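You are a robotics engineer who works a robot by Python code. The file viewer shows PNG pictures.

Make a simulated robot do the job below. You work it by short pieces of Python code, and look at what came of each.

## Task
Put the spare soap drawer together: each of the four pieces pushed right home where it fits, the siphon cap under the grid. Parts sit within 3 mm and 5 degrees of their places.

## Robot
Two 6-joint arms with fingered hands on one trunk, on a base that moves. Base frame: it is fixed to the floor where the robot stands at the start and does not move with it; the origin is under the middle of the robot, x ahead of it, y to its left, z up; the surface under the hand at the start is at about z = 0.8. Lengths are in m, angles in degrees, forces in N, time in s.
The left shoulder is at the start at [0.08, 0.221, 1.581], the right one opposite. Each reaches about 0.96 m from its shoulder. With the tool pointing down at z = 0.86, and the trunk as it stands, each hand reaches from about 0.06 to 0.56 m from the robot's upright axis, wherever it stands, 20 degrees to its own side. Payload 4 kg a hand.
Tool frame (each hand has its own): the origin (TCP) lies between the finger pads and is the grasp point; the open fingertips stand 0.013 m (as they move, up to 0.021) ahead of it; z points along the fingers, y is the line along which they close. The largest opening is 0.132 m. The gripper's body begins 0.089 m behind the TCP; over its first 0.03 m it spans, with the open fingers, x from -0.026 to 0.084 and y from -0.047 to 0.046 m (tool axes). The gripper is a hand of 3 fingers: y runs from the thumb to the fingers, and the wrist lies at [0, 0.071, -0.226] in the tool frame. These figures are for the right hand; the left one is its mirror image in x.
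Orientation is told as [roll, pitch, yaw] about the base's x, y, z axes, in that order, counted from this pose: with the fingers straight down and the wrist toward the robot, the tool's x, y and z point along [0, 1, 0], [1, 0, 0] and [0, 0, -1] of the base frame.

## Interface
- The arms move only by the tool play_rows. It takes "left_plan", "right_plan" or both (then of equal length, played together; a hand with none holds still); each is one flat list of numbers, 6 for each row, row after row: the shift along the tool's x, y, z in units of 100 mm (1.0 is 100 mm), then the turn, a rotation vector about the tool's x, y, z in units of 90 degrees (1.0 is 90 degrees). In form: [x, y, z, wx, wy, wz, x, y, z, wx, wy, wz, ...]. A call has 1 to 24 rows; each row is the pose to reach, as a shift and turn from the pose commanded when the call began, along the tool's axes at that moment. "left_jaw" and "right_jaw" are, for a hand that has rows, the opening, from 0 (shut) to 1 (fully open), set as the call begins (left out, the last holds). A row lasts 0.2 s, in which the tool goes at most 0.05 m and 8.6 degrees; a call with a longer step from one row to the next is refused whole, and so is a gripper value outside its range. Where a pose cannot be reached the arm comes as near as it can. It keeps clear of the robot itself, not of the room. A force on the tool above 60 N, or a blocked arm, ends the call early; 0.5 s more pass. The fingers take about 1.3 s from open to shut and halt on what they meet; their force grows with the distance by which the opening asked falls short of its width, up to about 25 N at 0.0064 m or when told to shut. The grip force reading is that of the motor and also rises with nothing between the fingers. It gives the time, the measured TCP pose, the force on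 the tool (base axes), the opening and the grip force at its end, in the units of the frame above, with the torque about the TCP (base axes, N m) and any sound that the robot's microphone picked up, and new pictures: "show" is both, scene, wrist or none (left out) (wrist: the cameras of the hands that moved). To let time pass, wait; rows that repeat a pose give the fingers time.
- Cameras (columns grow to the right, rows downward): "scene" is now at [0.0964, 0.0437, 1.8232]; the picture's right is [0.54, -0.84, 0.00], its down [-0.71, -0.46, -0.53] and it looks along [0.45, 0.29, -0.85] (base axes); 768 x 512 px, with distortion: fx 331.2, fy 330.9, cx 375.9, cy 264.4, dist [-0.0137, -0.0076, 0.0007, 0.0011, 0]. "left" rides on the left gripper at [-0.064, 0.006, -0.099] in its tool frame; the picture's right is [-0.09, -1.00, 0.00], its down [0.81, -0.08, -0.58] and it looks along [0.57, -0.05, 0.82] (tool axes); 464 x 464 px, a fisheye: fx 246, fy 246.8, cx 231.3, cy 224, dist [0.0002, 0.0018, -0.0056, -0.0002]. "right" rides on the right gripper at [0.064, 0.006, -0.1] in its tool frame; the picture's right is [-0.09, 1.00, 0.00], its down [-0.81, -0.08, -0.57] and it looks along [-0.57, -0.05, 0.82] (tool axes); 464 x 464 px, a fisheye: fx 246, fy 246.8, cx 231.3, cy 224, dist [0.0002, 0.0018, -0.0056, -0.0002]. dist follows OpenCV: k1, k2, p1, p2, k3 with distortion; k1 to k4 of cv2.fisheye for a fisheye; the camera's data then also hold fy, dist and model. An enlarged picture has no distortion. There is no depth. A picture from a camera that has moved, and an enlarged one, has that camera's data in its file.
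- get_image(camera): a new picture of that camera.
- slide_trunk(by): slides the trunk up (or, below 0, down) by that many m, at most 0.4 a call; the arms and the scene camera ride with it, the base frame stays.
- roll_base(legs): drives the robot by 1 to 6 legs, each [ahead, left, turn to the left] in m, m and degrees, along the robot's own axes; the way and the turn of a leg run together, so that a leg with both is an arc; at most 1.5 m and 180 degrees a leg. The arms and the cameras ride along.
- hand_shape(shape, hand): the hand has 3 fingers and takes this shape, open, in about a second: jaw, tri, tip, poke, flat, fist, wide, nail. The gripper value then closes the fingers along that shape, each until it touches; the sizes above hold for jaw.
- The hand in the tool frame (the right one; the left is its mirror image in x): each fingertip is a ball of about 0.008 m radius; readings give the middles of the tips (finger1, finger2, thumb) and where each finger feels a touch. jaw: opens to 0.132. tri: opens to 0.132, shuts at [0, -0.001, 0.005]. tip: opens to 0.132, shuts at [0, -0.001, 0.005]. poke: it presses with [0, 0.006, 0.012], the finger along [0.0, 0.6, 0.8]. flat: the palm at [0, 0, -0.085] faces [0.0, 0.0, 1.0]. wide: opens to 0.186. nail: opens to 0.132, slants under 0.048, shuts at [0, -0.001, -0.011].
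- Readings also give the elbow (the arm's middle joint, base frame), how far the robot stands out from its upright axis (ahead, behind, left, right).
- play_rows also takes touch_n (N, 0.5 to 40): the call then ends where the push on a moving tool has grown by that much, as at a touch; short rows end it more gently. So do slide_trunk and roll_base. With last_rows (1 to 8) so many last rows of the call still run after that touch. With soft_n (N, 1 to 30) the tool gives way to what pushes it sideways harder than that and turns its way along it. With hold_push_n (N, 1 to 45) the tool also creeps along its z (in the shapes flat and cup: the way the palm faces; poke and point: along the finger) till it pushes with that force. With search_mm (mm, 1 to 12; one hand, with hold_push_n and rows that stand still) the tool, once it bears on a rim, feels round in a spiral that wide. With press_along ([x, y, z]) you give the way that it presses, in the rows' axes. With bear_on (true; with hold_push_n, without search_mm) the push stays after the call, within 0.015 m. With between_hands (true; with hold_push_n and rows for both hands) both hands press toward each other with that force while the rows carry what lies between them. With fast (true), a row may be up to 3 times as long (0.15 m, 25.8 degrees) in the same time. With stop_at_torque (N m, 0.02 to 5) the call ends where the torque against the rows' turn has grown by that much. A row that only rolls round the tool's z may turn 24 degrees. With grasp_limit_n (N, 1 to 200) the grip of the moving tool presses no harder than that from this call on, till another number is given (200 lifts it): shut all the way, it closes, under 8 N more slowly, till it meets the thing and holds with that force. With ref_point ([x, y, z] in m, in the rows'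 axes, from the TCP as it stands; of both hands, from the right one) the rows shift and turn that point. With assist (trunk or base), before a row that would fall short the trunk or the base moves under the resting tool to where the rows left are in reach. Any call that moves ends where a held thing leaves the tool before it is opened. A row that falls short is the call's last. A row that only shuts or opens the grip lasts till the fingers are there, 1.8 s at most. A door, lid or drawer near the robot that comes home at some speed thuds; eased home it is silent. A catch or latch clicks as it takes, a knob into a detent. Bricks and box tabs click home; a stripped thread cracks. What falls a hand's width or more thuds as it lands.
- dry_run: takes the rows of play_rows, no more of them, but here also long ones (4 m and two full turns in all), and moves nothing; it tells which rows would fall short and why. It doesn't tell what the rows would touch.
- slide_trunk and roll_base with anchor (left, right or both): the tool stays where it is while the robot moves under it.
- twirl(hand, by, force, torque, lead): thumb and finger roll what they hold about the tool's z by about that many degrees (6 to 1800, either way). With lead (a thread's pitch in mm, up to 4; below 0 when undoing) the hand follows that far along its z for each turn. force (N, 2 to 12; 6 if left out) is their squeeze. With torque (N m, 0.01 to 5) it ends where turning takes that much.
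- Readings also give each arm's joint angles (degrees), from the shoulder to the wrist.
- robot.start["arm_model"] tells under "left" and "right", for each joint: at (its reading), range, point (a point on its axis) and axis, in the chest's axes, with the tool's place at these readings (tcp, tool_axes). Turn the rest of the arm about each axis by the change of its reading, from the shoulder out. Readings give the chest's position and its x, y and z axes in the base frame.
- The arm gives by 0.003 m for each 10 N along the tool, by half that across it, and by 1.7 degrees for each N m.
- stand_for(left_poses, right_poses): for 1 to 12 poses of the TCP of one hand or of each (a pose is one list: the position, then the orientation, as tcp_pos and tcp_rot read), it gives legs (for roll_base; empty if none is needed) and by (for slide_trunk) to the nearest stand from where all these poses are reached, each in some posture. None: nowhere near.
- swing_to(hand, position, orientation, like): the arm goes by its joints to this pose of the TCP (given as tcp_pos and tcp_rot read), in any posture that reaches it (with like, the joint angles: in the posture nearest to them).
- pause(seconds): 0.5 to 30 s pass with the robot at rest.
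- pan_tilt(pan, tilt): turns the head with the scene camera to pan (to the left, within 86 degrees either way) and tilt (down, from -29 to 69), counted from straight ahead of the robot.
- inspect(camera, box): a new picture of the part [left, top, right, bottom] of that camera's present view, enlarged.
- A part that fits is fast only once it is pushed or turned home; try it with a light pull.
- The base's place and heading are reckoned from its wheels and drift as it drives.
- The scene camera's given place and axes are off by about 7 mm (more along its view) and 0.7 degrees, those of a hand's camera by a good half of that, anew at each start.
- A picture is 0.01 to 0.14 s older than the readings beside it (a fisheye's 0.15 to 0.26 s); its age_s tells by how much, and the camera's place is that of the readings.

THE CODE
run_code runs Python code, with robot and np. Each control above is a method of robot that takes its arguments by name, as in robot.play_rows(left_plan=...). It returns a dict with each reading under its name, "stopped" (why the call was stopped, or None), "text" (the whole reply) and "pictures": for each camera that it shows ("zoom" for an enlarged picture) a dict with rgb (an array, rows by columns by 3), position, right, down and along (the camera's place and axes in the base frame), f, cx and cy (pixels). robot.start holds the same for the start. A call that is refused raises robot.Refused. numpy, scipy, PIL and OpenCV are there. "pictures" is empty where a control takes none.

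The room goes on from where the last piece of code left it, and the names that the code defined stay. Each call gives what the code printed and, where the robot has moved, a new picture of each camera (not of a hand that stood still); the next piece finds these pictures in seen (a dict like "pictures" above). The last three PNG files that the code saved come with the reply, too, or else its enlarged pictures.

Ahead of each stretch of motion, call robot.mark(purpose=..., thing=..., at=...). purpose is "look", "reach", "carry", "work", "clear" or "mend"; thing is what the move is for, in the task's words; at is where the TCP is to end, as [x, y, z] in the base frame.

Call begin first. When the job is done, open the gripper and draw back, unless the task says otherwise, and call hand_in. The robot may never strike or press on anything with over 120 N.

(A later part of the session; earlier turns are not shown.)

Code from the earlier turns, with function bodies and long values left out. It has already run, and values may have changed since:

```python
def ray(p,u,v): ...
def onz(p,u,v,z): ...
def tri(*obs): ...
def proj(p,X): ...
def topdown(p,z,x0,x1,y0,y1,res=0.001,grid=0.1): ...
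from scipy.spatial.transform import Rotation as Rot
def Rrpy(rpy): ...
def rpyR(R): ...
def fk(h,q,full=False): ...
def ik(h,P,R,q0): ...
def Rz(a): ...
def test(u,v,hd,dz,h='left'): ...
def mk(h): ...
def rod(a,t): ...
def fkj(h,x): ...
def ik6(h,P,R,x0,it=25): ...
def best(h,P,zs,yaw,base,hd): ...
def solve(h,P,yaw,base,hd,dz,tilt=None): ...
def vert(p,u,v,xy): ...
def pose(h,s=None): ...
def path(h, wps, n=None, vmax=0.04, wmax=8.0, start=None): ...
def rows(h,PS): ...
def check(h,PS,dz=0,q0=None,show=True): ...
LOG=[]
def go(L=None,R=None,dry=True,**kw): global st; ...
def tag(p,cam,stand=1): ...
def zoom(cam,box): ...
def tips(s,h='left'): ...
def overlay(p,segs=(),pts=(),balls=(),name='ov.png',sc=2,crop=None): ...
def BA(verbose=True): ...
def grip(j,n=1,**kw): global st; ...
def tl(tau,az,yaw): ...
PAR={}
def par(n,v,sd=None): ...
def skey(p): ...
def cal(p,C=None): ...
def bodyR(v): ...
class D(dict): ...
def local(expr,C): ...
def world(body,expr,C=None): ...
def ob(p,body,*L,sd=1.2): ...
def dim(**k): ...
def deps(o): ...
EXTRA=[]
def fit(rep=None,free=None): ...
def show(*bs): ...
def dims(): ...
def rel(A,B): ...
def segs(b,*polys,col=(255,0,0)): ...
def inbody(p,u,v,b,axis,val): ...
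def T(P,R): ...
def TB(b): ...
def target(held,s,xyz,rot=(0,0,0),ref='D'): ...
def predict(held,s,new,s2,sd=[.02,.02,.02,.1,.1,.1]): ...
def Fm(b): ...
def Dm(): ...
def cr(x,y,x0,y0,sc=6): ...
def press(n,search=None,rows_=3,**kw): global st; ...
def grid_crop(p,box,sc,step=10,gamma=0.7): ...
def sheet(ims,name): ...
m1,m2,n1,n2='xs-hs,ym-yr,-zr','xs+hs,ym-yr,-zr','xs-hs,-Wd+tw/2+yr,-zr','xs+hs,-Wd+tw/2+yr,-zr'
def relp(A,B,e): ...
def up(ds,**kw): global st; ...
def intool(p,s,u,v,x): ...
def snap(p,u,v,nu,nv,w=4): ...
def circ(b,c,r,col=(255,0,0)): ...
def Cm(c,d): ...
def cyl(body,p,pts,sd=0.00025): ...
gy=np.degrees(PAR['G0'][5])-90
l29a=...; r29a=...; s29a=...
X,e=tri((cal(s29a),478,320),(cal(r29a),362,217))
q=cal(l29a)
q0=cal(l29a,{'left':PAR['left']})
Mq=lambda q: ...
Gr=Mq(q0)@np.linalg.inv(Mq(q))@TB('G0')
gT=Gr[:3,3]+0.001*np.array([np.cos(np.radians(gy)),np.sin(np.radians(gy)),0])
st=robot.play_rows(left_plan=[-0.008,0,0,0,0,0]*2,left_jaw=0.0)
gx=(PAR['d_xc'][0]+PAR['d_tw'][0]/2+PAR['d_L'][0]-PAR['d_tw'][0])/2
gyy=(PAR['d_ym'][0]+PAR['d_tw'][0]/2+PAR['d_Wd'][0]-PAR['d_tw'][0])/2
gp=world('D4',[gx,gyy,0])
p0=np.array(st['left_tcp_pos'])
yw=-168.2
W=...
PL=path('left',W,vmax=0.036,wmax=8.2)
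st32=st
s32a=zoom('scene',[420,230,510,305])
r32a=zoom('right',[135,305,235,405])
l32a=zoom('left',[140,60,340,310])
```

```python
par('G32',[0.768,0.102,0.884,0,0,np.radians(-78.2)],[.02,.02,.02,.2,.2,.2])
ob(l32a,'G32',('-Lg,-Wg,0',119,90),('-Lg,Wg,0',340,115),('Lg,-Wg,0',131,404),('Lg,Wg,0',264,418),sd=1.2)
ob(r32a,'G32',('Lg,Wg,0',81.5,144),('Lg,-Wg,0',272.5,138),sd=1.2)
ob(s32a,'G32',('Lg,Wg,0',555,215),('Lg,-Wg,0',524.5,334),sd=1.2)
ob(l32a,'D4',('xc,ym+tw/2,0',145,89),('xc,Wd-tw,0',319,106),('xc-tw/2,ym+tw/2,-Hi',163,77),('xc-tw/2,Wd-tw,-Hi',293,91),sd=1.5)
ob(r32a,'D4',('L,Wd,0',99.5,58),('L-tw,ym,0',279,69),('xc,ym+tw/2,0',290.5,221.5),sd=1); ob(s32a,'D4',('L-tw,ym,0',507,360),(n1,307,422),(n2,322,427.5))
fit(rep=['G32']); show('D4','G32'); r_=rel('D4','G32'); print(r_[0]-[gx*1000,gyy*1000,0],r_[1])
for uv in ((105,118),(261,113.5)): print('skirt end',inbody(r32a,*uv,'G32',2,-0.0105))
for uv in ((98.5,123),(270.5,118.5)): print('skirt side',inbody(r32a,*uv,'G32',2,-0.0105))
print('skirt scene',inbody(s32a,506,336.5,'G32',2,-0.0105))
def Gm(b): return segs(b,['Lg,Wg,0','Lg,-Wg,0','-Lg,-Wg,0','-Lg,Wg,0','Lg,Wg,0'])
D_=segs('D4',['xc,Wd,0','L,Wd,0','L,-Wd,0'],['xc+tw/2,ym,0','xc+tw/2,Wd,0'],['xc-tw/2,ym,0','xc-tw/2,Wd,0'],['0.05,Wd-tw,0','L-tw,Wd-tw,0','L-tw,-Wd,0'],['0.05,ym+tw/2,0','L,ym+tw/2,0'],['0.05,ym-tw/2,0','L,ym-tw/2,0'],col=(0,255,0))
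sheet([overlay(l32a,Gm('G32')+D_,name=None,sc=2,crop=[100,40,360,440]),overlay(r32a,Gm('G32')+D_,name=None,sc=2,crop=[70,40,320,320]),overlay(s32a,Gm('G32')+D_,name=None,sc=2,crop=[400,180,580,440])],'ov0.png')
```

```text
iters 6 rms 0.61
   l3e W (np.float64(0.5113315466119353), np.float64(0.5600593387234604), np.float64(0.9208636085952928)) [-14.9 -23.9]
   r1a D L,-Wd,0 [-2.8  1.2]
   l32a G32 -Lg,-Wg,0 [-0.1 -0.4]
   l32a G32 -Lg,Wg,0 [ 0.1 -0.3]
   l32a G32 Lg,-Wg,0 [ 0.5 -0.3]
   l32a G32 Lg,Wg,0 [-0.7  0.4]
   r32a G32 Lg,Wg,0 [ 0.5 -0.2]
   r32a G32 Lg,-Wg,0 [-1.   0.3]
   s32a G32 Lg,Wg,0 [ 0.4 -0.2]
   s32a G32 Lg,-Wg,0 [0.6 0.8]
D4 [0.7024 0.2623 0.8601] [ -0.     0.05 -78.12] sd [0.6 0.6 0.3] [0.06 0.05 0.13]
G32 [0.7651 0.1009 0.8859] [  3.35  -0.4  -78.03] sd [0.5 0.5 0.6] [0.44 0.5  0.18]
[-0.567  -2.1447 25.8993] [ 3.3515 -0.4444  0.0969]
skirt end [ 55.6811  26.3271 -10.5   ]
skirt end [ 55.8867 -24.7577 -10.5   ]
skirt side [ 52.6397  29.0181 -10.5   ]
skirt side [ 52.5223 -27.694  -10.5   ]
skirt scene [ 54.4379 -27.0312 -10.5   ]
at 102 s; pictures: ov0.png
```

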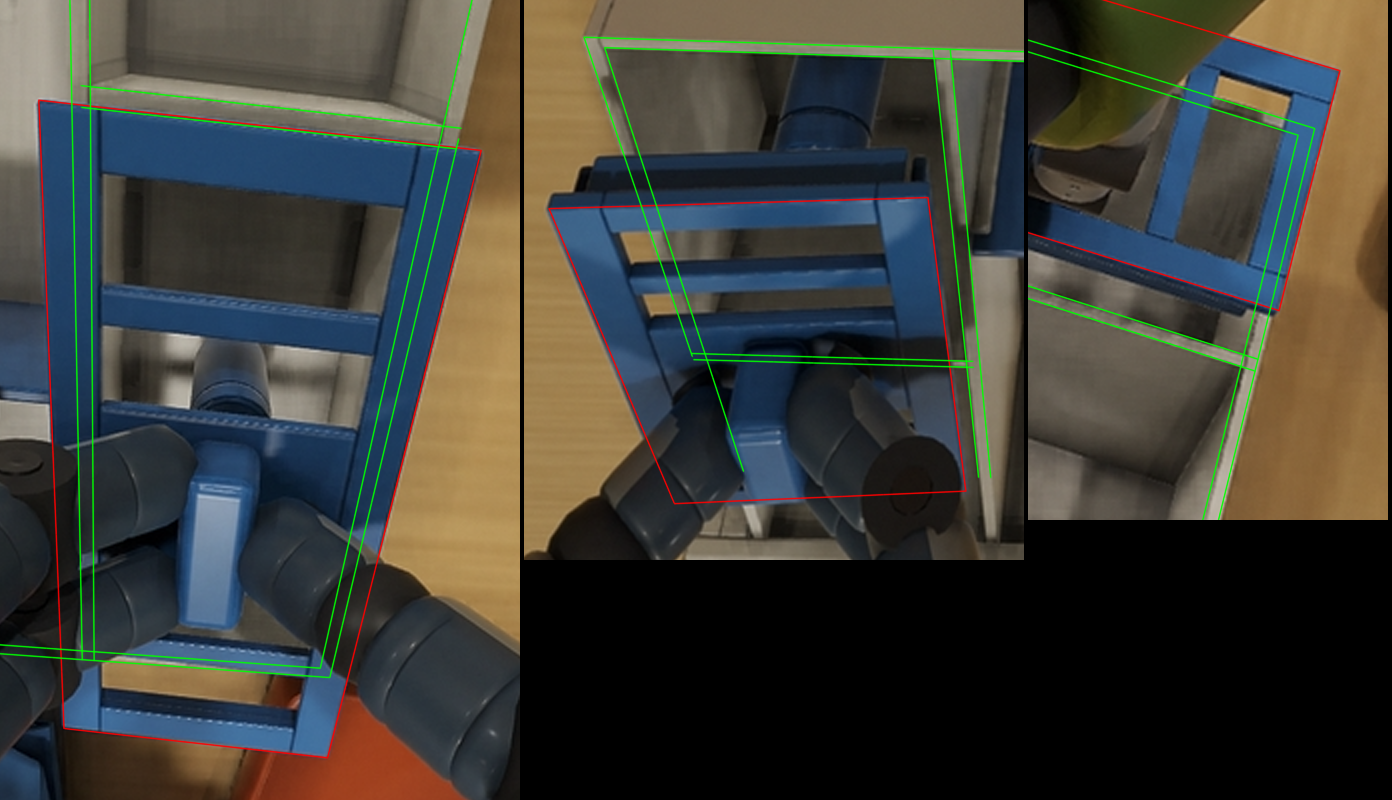

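```python
gx=(PAR['d_xc'][0]+PAR['d_tw'][0]/2+PAR['d_L'][0]-PAR['d_tw'][0])/2; gyy=(PAR['d_ym'][0]+PAR['d_tw'][0]/2+PAR['d_Wd'][0]-PAR['d_tw'][0])/2
tg=target('G32',st32,[gx,gyy,0.0125],ref='D4'); print(tg)
go(path('left',[tg],n=4))
st33=st; predict('G32',st32,'G33',st33,sd=[.005,.005,.005,.02,.02,.02]); r_=rel('D4','G33'); print(r_[0]-[gx*1000,gyy*1000,0],r_[1])
s33a=zoom('scene',[420,230,510,305]); r33a=zoom('right',[135,305,235,405]); l33a=zoom('left',[140,60,340,310])
sheet([grid_crop(l33a,[100,40,370,440],2,10),grid_crop(r33a,[70,40,320,260],3,10)],'ov0.png')
sheet([grid_crop(s33a,[280,200,580,450],3,10)],'ov2.png')
```

```text
[   0.7703    0.1023    0.8842   -0.7431   -3.5518 -168.1796]
{'stopped': None, 'time_s': 103.6, 'left_tcp_pos': [0.7685, 0.1026, 0.8847], 'left_tcp_rot': [-0.7, -3.6, -168.4], 'left_wrist_force': [-0.1, 0.3, -0.4], 'left_moment': [0.0, -0.02, 0.01], 'left_finger_gap': 0.0088, 'left_gripper_force': 24.9, 'left_joint angles': [-14.3, 24.9, 0.0, 70.9, -17.4, -63.4, -150.9]}
['left_fingertips: [[-0.0125, 0.0118, 0.0049], [0.012, 0.0127, 0.0054], [0.0, -0.0104, 0.0027]]', 'left_touch: [[-0.0114, 0.0068, 0.0031], [0.0115, 0.0071, 0.0044], [0.0001, -0.005, 0.0042]]', "left joints allow a turn about the tool's z of: [10.0, -90.0]"]
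[-0.647  -1.7349 12.9667] [-0.0482 -0.0429 -0.2177]
at 104 s; pictures: scene, left, ov0.png, ov2.png
```

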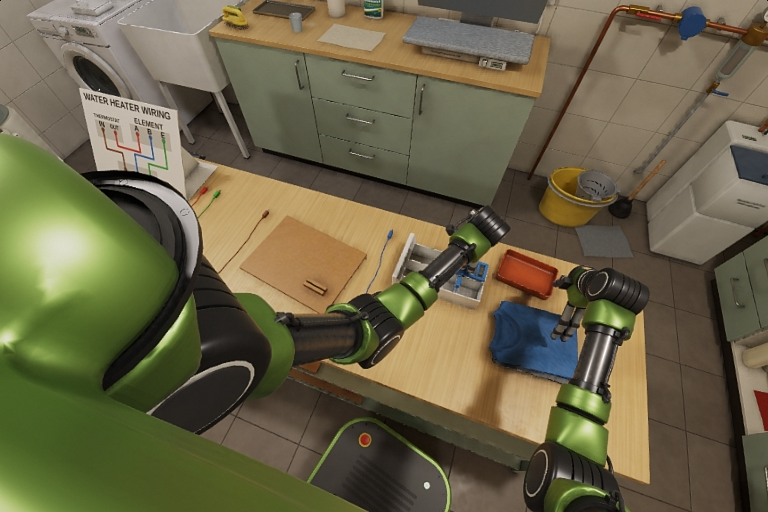

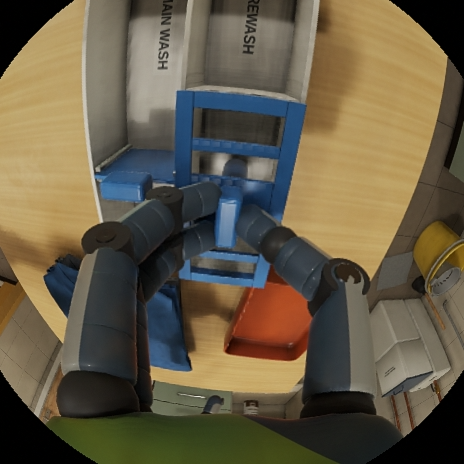

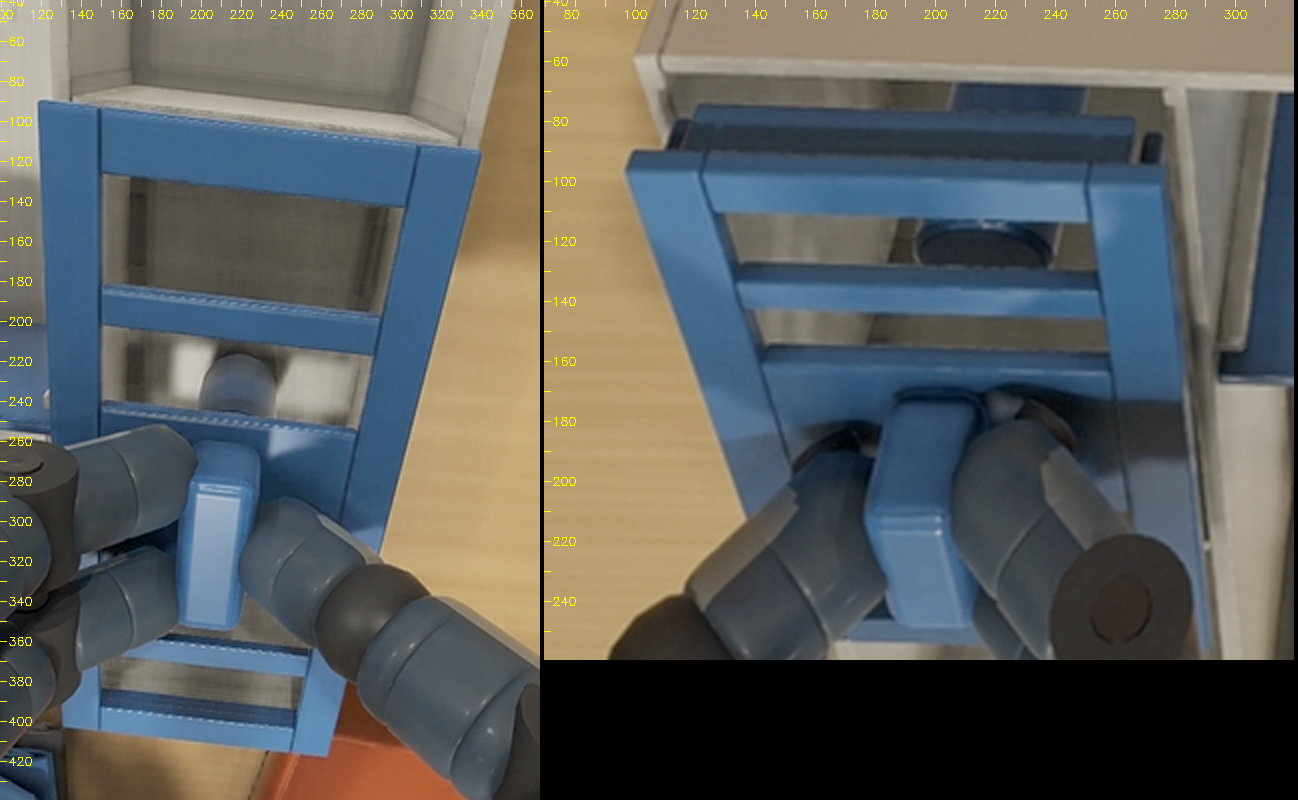

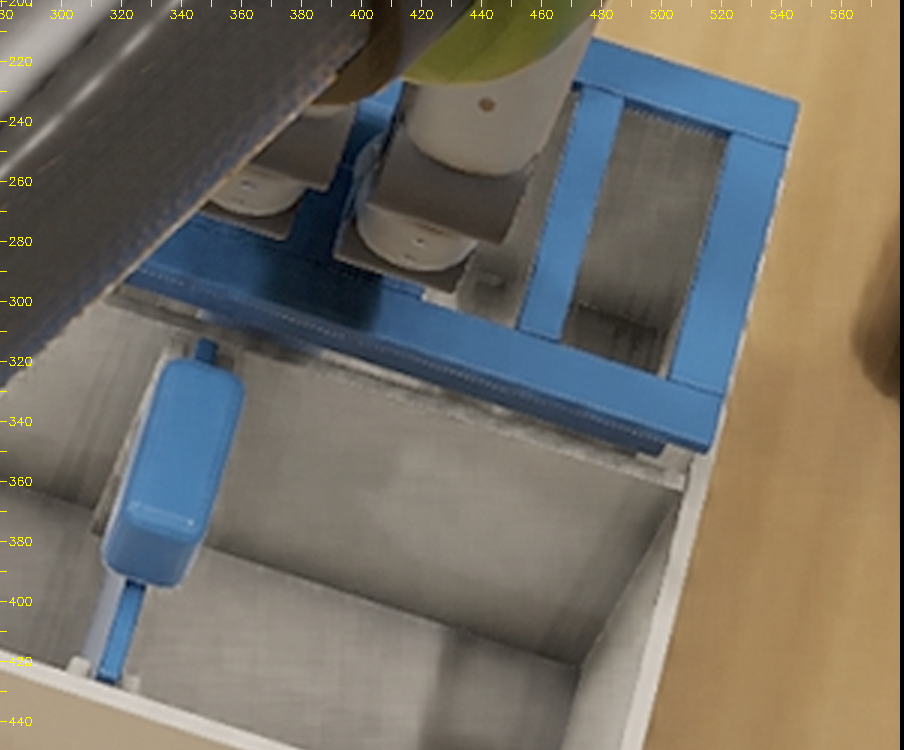

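```python
ob(l33a,'G33',('-Lg,-Wg,0',119,90),('-Lg,Wg,0',340,115),('Lg,-Wg,0',131,404),('Lg,Wg,0',264,418),sd=1.2)
ob(r33a,'G33',('Lg,Wg,0',97.5,96.3),('Lg,-Wg,0',277,101.3),sd=1.2)
ob(s33a,'G33',('Lg,Wg,0',546,234),('Lg,-Wg,0',517,347),sd=1.2)
ob(l33a,'D4',('xc-tw/2,ym+tw/2,0',135,89.5),('xc-tw/2,Wd-tw,0',331.5,109),('xc-tw/2,ym+tw/2,-Hi',165.5,83),('xc-tw/2,Wd-tw,-Hi',305,96.5),sd=1.5)
ob(r33a,'D4',('L,Wd,0',100,58.7),('L-tw,ym,0',280,69),sd=1); ob(s33a,'D4',('L-tw,ym,0',507.3,361.7),(n1,306,421.7),(n2,323,427.7))
fit(rep=['G33']); r_=rel('D4','G33'); print(r_[0]-[gx*1000,gyy*1000,0],r_[1])
for z in (-0.009,-0.010,-0.011):
    print(z,[inbody(r33a,*uv,'G33',2,z).round(1) for uv in ((120.7,74.7),(266,79),(113.7,79.7),(275.4,84))],inbody(s33a,500,351.5,'G33',2,z).round(1))
sheet([overlay(l33a,Gm('G33')+D_,name=None,sc=2,crop=[100,40,360,440]),overlay(r33a,Gm('G33')+D_,name=None,sc=2,crop=[70,40,320,320]),overlay(s33a,Gm('G33')+D_,name=None,sc=2,crop=[400,180,580,440])],'ov0.png')
```

```text
iters 11 rms 0.61
   l3e W (np.float64(0.5113315466119353), np.float64(0.5600593387234604), np.float64(0.9208636085952928)) [-14.9 -23.6]
   r1a D L,-Wd,0 [-2.8  1.2]
   l33a G33 -Lg,-Wg,0 [-0.1  0.1]
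   l33a G33 -Lg,Wg,0 [-0.1  0. ]
   l33a G33 Lg,-Wg,0 [ 0.6 -0.1]
   l33a G33 Lg,Wg,0 [-0.5  0.9]
   r33a G33 Lg,Wg,0 [ 0.2 -0.4]
   r33a G33 Lg,-Wg,0 [-1.   0.6]
   s33a G33 Lg,Wg,0 [-0.4 -0.3]
   s33a G33 Lg,-Wg,0 [-0.5  1.3]
[-1.0071 -0.9814 12.1647] [-0.0048 -0.0056 -0.2459]
-0.009 [array([58. , 25.4, -9. ]), array([ 58.4, -24.7,  -9. ]), array([54.7, 28.3, -9. ]), array([ 55.5, -27.7,  -9. ])] [ 55.4 -27.8  -9. ]
-0.01 [array([ 56.3,  26. , -10. ]), array([ 56.7, -24.4, -10. ]), array([ 53.,  29., -10.]), array([ 53.8, -27.5, -10. ])] [ 55.5 -27.2 -10. ]
-0.011 [array([ 54.6,  26.6, -11. ]), array([ 55. , -24.1, -11. ]), array([ 51.3,  29.6, -11. ]), array([ 52.1, -27.2, -11. ])] [ 55.6 -26.6 -11. ]
at 104 s; pictures: ov0.png
```

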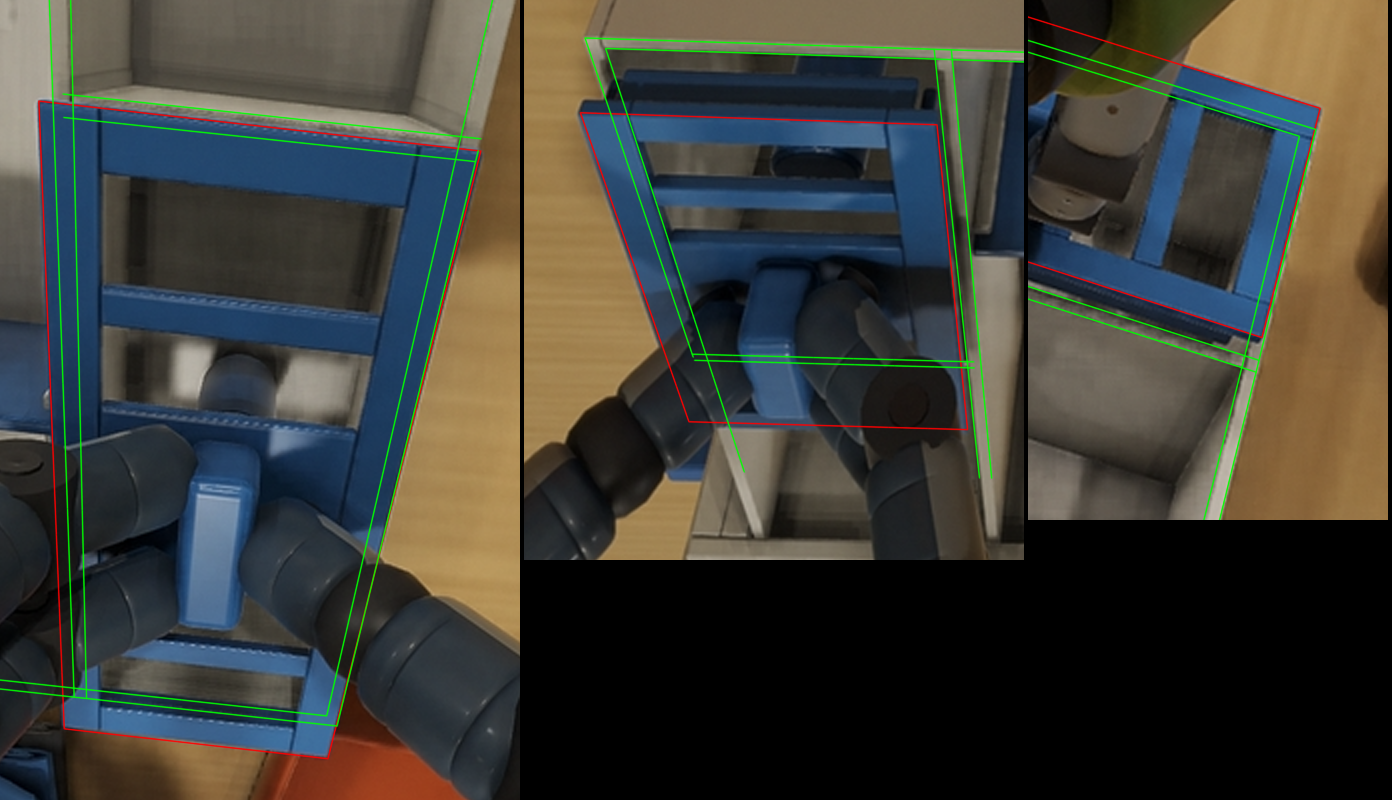

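```python
robot.mark(purpose='work',thing='grid',at=[0.7697,0.1018,0.874])
base=np.r_[st['left_tcp_pos'],st['left_tcp_rot']]
dxy=bodyR(PAR['D4'])@np.array([0.001,0.0009,0])
PS=[base+np.r_[dxy[:2],-d/1000,0,0,0.25] for d in (0.3,1.3,2.6,4,5.5,7,8.5,10,11.5,13,14.5)]
go(PS,touch_n=5)
st34=st; predict('G33',st33,'G34',st34,sd=[.005,.005,.005,.02,.02,.02]); r_=rel('D4','G34'); print(r_[0]-[gx*1000,gyy*1000,0],r_[1])
s34a=zoom('scene',[420,230,510,305]); r34a=zoom('right',[135,305,235,405]); l34a=zoom('left',[140,60,340,310])
```

```text
{'stopped': "stopped in row 10 (left hand): the force on the tool changed by as much as was asked; the commanded pose now lies on the row's line, as far along as the tool got", 'time_s': 106.2, 'left_tcp_pos': [0.7705, 0.1011, 0.8758], 'left_tcp_rot': [-0.5, -3.5, -168.4], 'left_wrist_force': [0.1, -1.0, -0.1], 'left_moment': [0.0, -0.04, 0.03], 'left_finger_gap': 0.0086, 'left_gripper_force': 24.9, 'left_joint angles': [-14.2, 25.2, 0.0, 69.0, -17.7, -61.7, -150.3]}
['left_fingertips: [[-0.0125, 0.0118, 0.0049], [0.0129, 0.0117, 0.0039], [-0.0005, -0.0102, 0.0042]]', 'left_touch: [[-0.0116, 0.0077, 0.0039], [0.0108, 0.0064, 0.0041], [-0.0006, -0.0049, 0.0037]]', "left joints allow a turn about the tool's z of: [10.0, -90.0]", 'heard: snap', "stopped in row 10 (left hand): the force on the tool changed by as much as was asked; the commanded pose now lies on the row's line, as far along as the tool got"]
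[0.9231 0.6895 3.2645] [ 0.0947 -0.2054 -0.2335]
at 106 s; pictures: scene, left, 232_zoom.png, 233_zoom.png, 234_zoom.png
```

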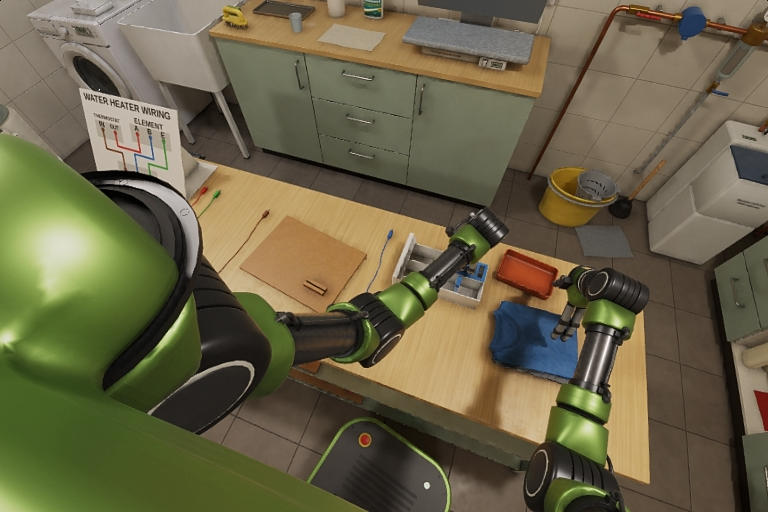

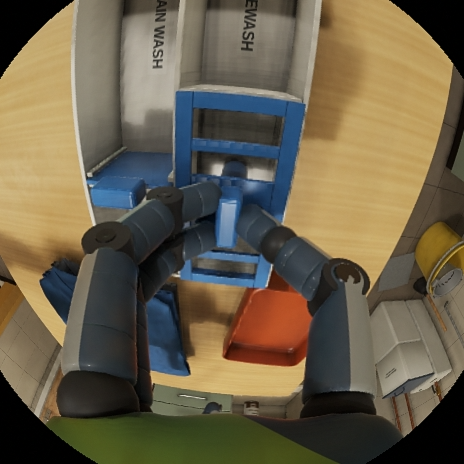

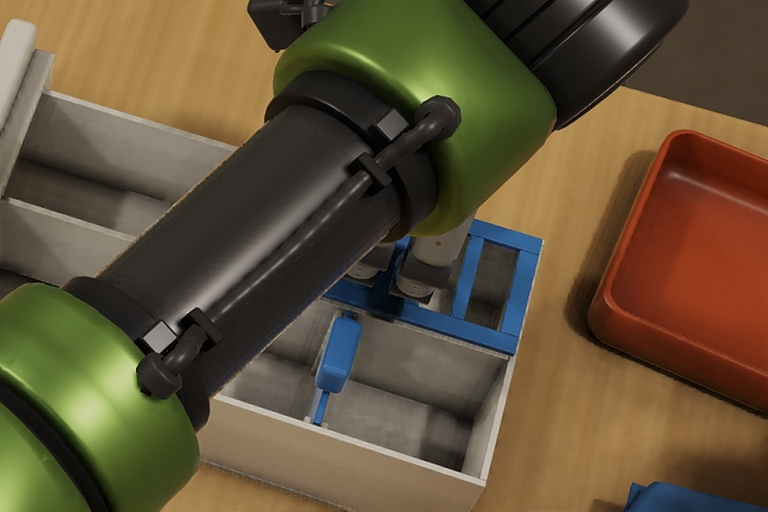

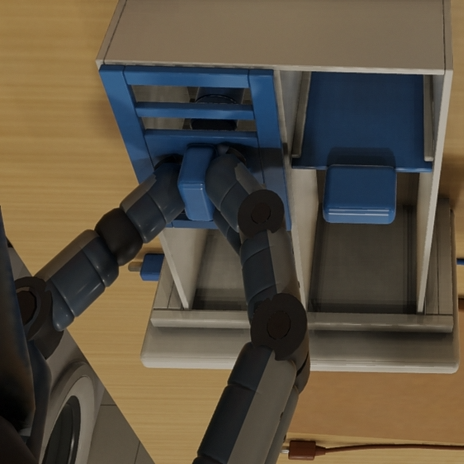

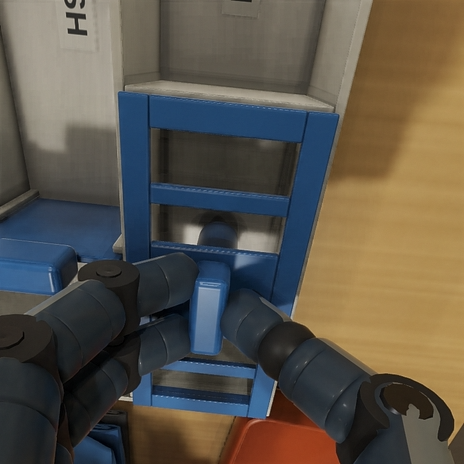

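```python
l34b=zoom('left',[75,135,185,215]); l34c=zoom('left',[110,135,180,185]); r34b=zoom('right',[190,312,240,362])
for uv in ((99,66),(276,71)): print('grid corner',inbody(r34a,*uv,'D4',0,gx+0.0602))
```

```text
grid corner [231.6318  61.5353   1.6842]
grid corner [231.6318   0.8508   1.4059]
at 106 s; pictures: 236_zoom.png, 237_zoom.png, 238_zoom.png
```

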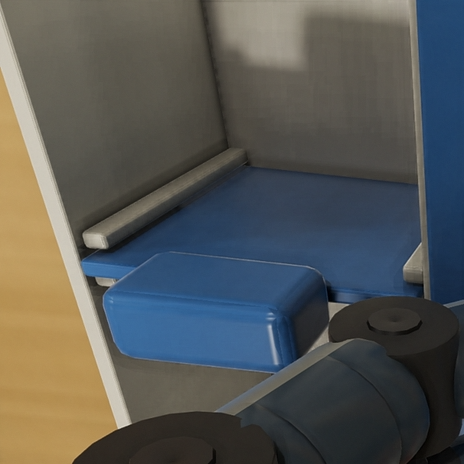

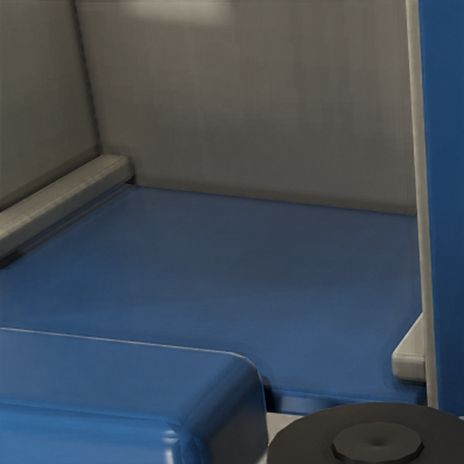

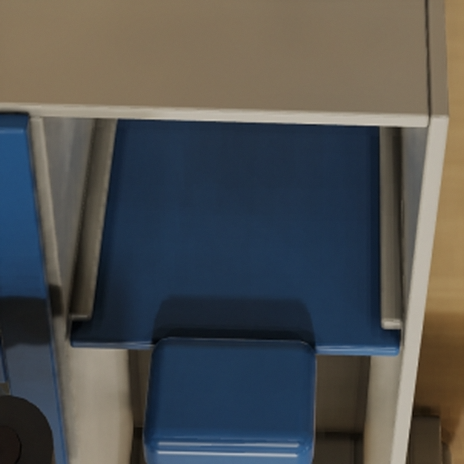

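```python
robot.mark(purpose='work',thing='grid',at=[0.7697,0.1018,0.878])
up((1.5,3,3,3,3,3))
r35a=zoom('right',[135,305,235,405])
sheet([r34a['rgb'],r35a['rgb']],'ov0.png')
```

```text
time_s: 107.4
left_tcp_pos: [0.7707, 0.1023, 0.8778]
left_tcp_rot: [-0.5, -3.5, -168.4]
left_wrist_force: [0.4, 1.0, -2.2]
left_mean force: [-0.43, 0.45, -2.11]
left_moment: [0.0, -0.04, 0.01]
left_finger_gap: 0.0085
left_gripper_force: 24.6
left_fingertips: [[-0.0125, 0.0118, 0.0049], [0.0129, 0.0117, 0.0039], [0.0, -0.011, 0.0045]]
left_touch: [[-0.0113, 0.0071, 0.0037], [0.0108, 0.0069, 0.0041], [-0.0004, -0.0054, 0.004]]
left_joint angles: [-14.2, 25.0, 0.0, 69.7, -17.6, -62.2, -150.5]
left joints allow a turn about the tool's z of: [10.0, -90.0]
at 107 s; pictures: scene, ov0.png
```

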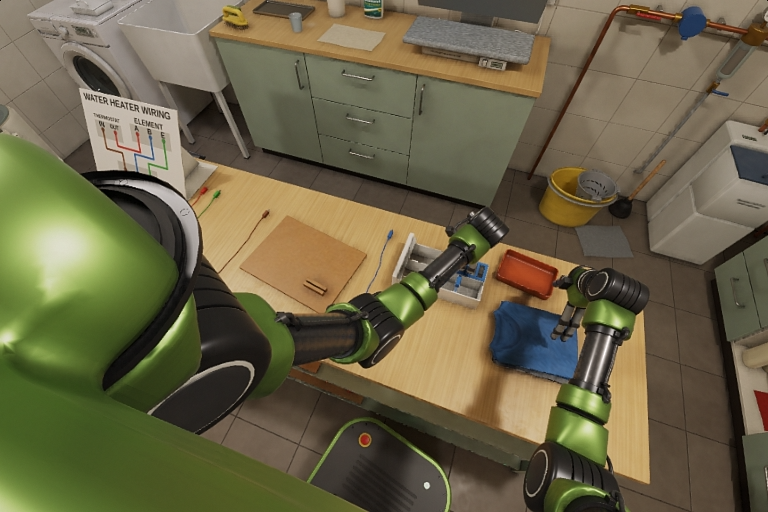

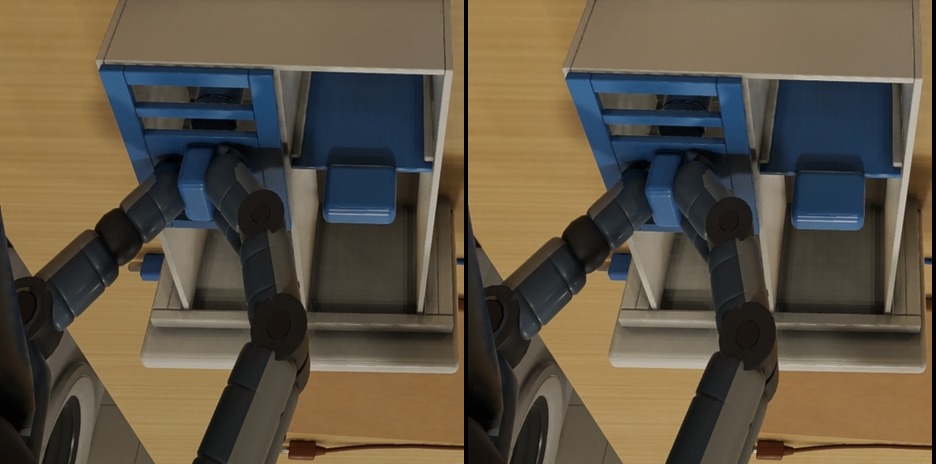

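```python
robot.mark(purpose='clear',thing='grid',at=[0.58,0.27,1.0])
up((-1.7,-3.2))
base=np.r_[st['left_tcp_pos'],st['left_tcp_rot']]
go([base,base,base+[0,0,0.007,0,0,0],base+[-0.001,0.001,0.025,0,1,0],base+[-0.008,0.007,0.048,0,2,1]],left_jaw=0.21)
PL=path('left',[[0.70,0.16,0.975,0,0,-158],[0.58,0.30,1.0,0,0,-135]],vmax=0.04); check('left',PL[::3]); go(PL,left_jaw=1.0)
sF=zoom('scene',[385,225,500,315]); rF=zoom('right',[135,300,250,405]); sG=zoom('scene',[200,170,600,400])
```

```text
time_s: 108.2
left_tcp_pos: [0.7713, 0.101, 0.8747]
left_tcp_rot: [-0.5, -3.5, -168.4]
left_wrist_force: [0.7, -0.5, -0.3]
left_moment: [0.0, -0.05, 0.05]
left_finger_gap: 0.0085
left_gripper_force: 25.1
left_fingertips: [[-0.0125, 0.0118, 0.0049], [0.0129, 0.0117, 0.0039], [0.0, -0.011, 0.0045]]
left_touch: [[-0.0118, 0.0065, 0.0044], [0.0105, 0.0068, 0.0039], [-0.0006, -0.0048, 0.0041]]
left_joint angles: [-14.3, 25.1, 0.0, 69.1, -17.7, -61.7, -150.3]
left joints allow a turn about the tool's z of: [10.0, -90.0]
{'stopped': None, 'time_s': 110.7, 'left_tcp_pos': [0.7613, 0.107, 0.9247], 'left_tcp_rot': [-0.7, -1.4, -167.1], 'left_wrist_force': [0.0, 0.3, 0.1], 'left_moment': [0.02, -0.01, 0.0], 'left_finger_gap': 0.0278, 'left_gripper_force': 0.2, 'left_joint angles': [-14.5, 22.7, 0.0, 80.4, -18.6, -68.9, -151.4]}
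['left_fingertips: [[-0.0131, 0.02, 0.0045], [0.0115, 0.0214, 0.0041], [-0.0003, -0.0226, 0.0042]]', "left joints allow a turn about the tool's z of: [10.0, -100.0]"]
[   0.751    0.115    0.936   -0.535   -1.07  -165.671] [ -14.   21.   85.  -18.  -72. -152.] 0.0 20
[   0.69     0.17     0.979    0.       0.    -156.289] [ -10.   12.  105.  -21.  -83. -150.] 0.0 22
[   0.626    0.24     0.996    0.       0.    -144.701] [  -3.    5.  118.  -23.  -89. -149.] 0.0 23
[   0.58    0.3     1.      0.      0.   -135.  ] [   6.   -0.  125.  -24.  -91. -148.] 0.0 22
{'stopped': None, 'time_s': 113.1, 'left_tcp_pos': [0.5804, 0.301, 0.999], 'left_tcp_rot': [0.4, -0.2, -135.0], 'left_wrist_force': [0.2, -0.6, 0.7], 'left_moment': [0.02, -0.02, 0.0], 'left_finger_gap': 0.1312, 'left_gripper_force': 0.2, 'left_joint angles': [5.4, -1.1, 0.0, 124.6, -24.0, -90.4, -147.5]}
['left_fingertips: [[-0.0122, 0.0742, 0.0046], [0.0128, 0.0735, 0.0045], [0.0001, -0.0757, 0.0044]]', "left joints allow a turn about the tool's z of: [20.0, -40.0]"]
at 113 s; pictures: scene, left, 247_zoom.png, 248_zoom.png, 249_zoom.png
```

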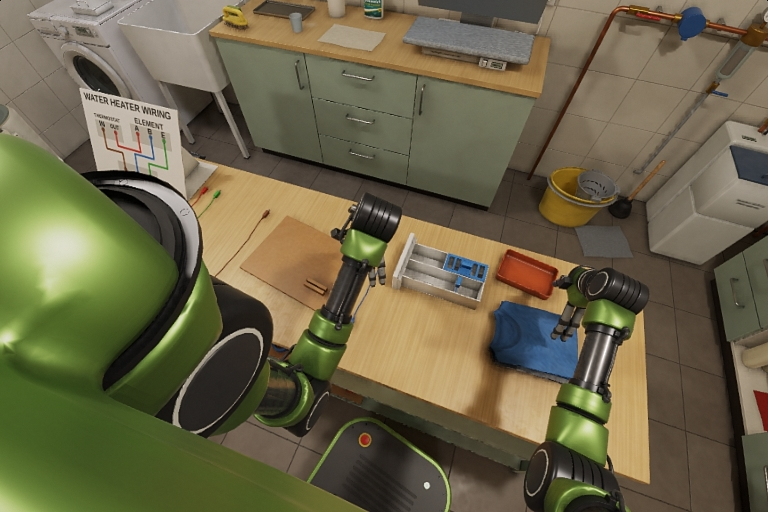

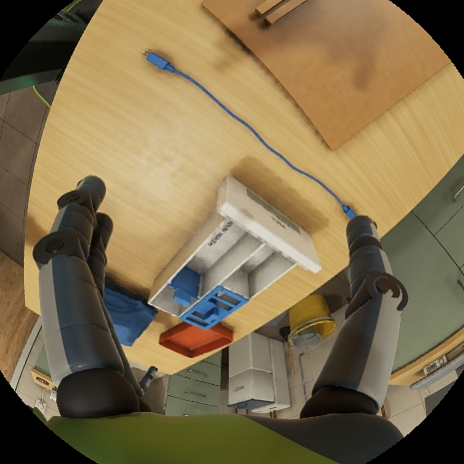

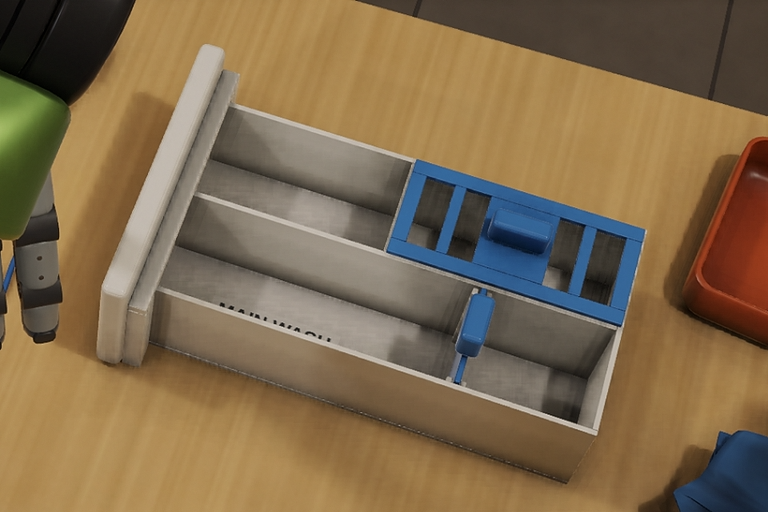

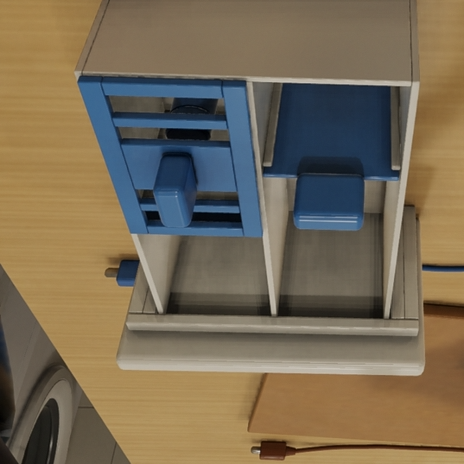

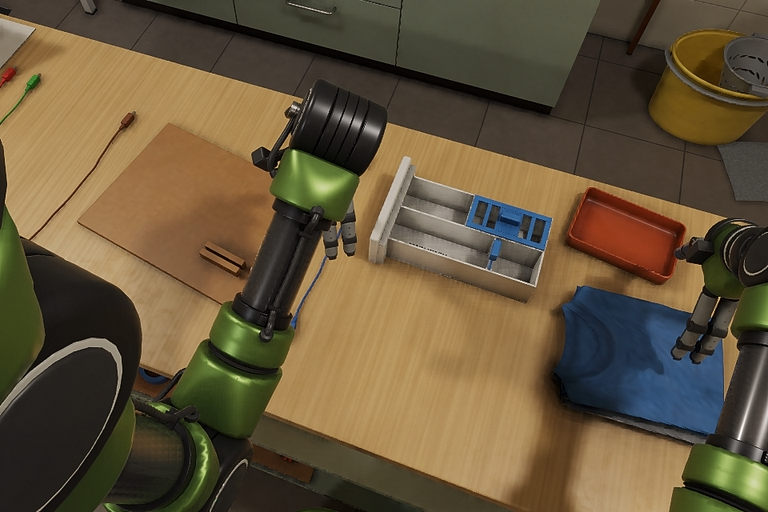

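```python
lF=zoom('left',[140,165,330,340])
par('D5',PAR['D4'],[.004,.004,.0005,.001,.001,.03]); par('G5',np.r_[world('D4',[gx,gyy,.003]),0,0,PAR['D4'][5]],[.01,.01,.01,.05,.05,.05])
ob(sF,'D5',('L,-Wd,0',598,434),('L-tw,ym,0',616,327),('L,-Wd,-Hd',567,483),(n1,449,380),(n2,463,384)); ob(rF,'D5',('L,Wd,0',75,71),('L,-Wd,0',419,82),('L-tw,ym,0',249,81))
ob(sF,'G5',('-Lg,Wg,0',415,159),('Lg,Wg,0',645,229),('Lg,-Wg,0',623,321),('-Lg,-Wg,0',388,246)); ob(rF,'G5',('Lg,Wg,0',77,82),('Lg,-Wg,0',247,87),('-Lg,Wg,0',131,233),('-Lg,-Wg,0',262,237))
fit(); r_=rel('D5','G5'); print('grid',r_[0]-[gx*1000,gyy*1000,0],r_[1]); print('drawer moved',rel('D','D5'))
X,e=tri((cal(sF),478,317),(cal(rF),329,225)); print('divider knob top',bodyR(PAR['D5']).T@(X-PAR['D5'][:3])*1000)
print('front ledge underside',inbody(rF,127,313,'D5',0,0.0095),inbody(rF,418,319,'D5',0,0.0095))
```

```text
iters 4 rms 0.62
   l3e W (np.float64(0.5113315466119353), np.float64(0.5600593387234604), np.float64(0.9208636085952928)) [-14.8 -23.6]
   r1a D L,-Wd,0 [-2.7  1.2]
   sF G5 -Lg,-Wg,0 [-1.1  2.7]
grid [0.4938 0.4526 3.5273] [-0.4032 -0.1173 -0.3112]
drawer moved (array([ 1.9381, -0.4241, -0.037 ]), array([0.0088, 0.0843, 0.3834]))
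divider knob top [162.961  -30.2422  18.9968]
front ledge underside [ 9.5    79.6868  0.7744] [  9.5    -76.5422   0.6211]
at 113 s; pictures: 251_zoom.png
```

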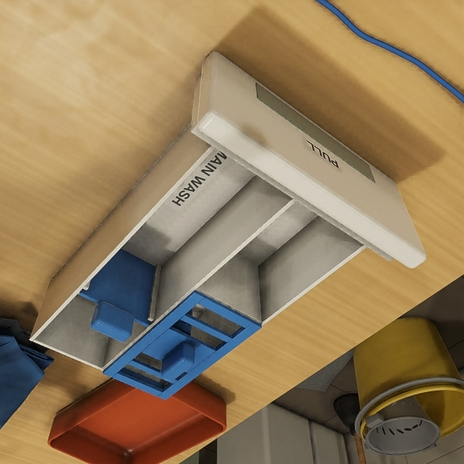

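Request:
hand_in()

```text
Handed in.
```

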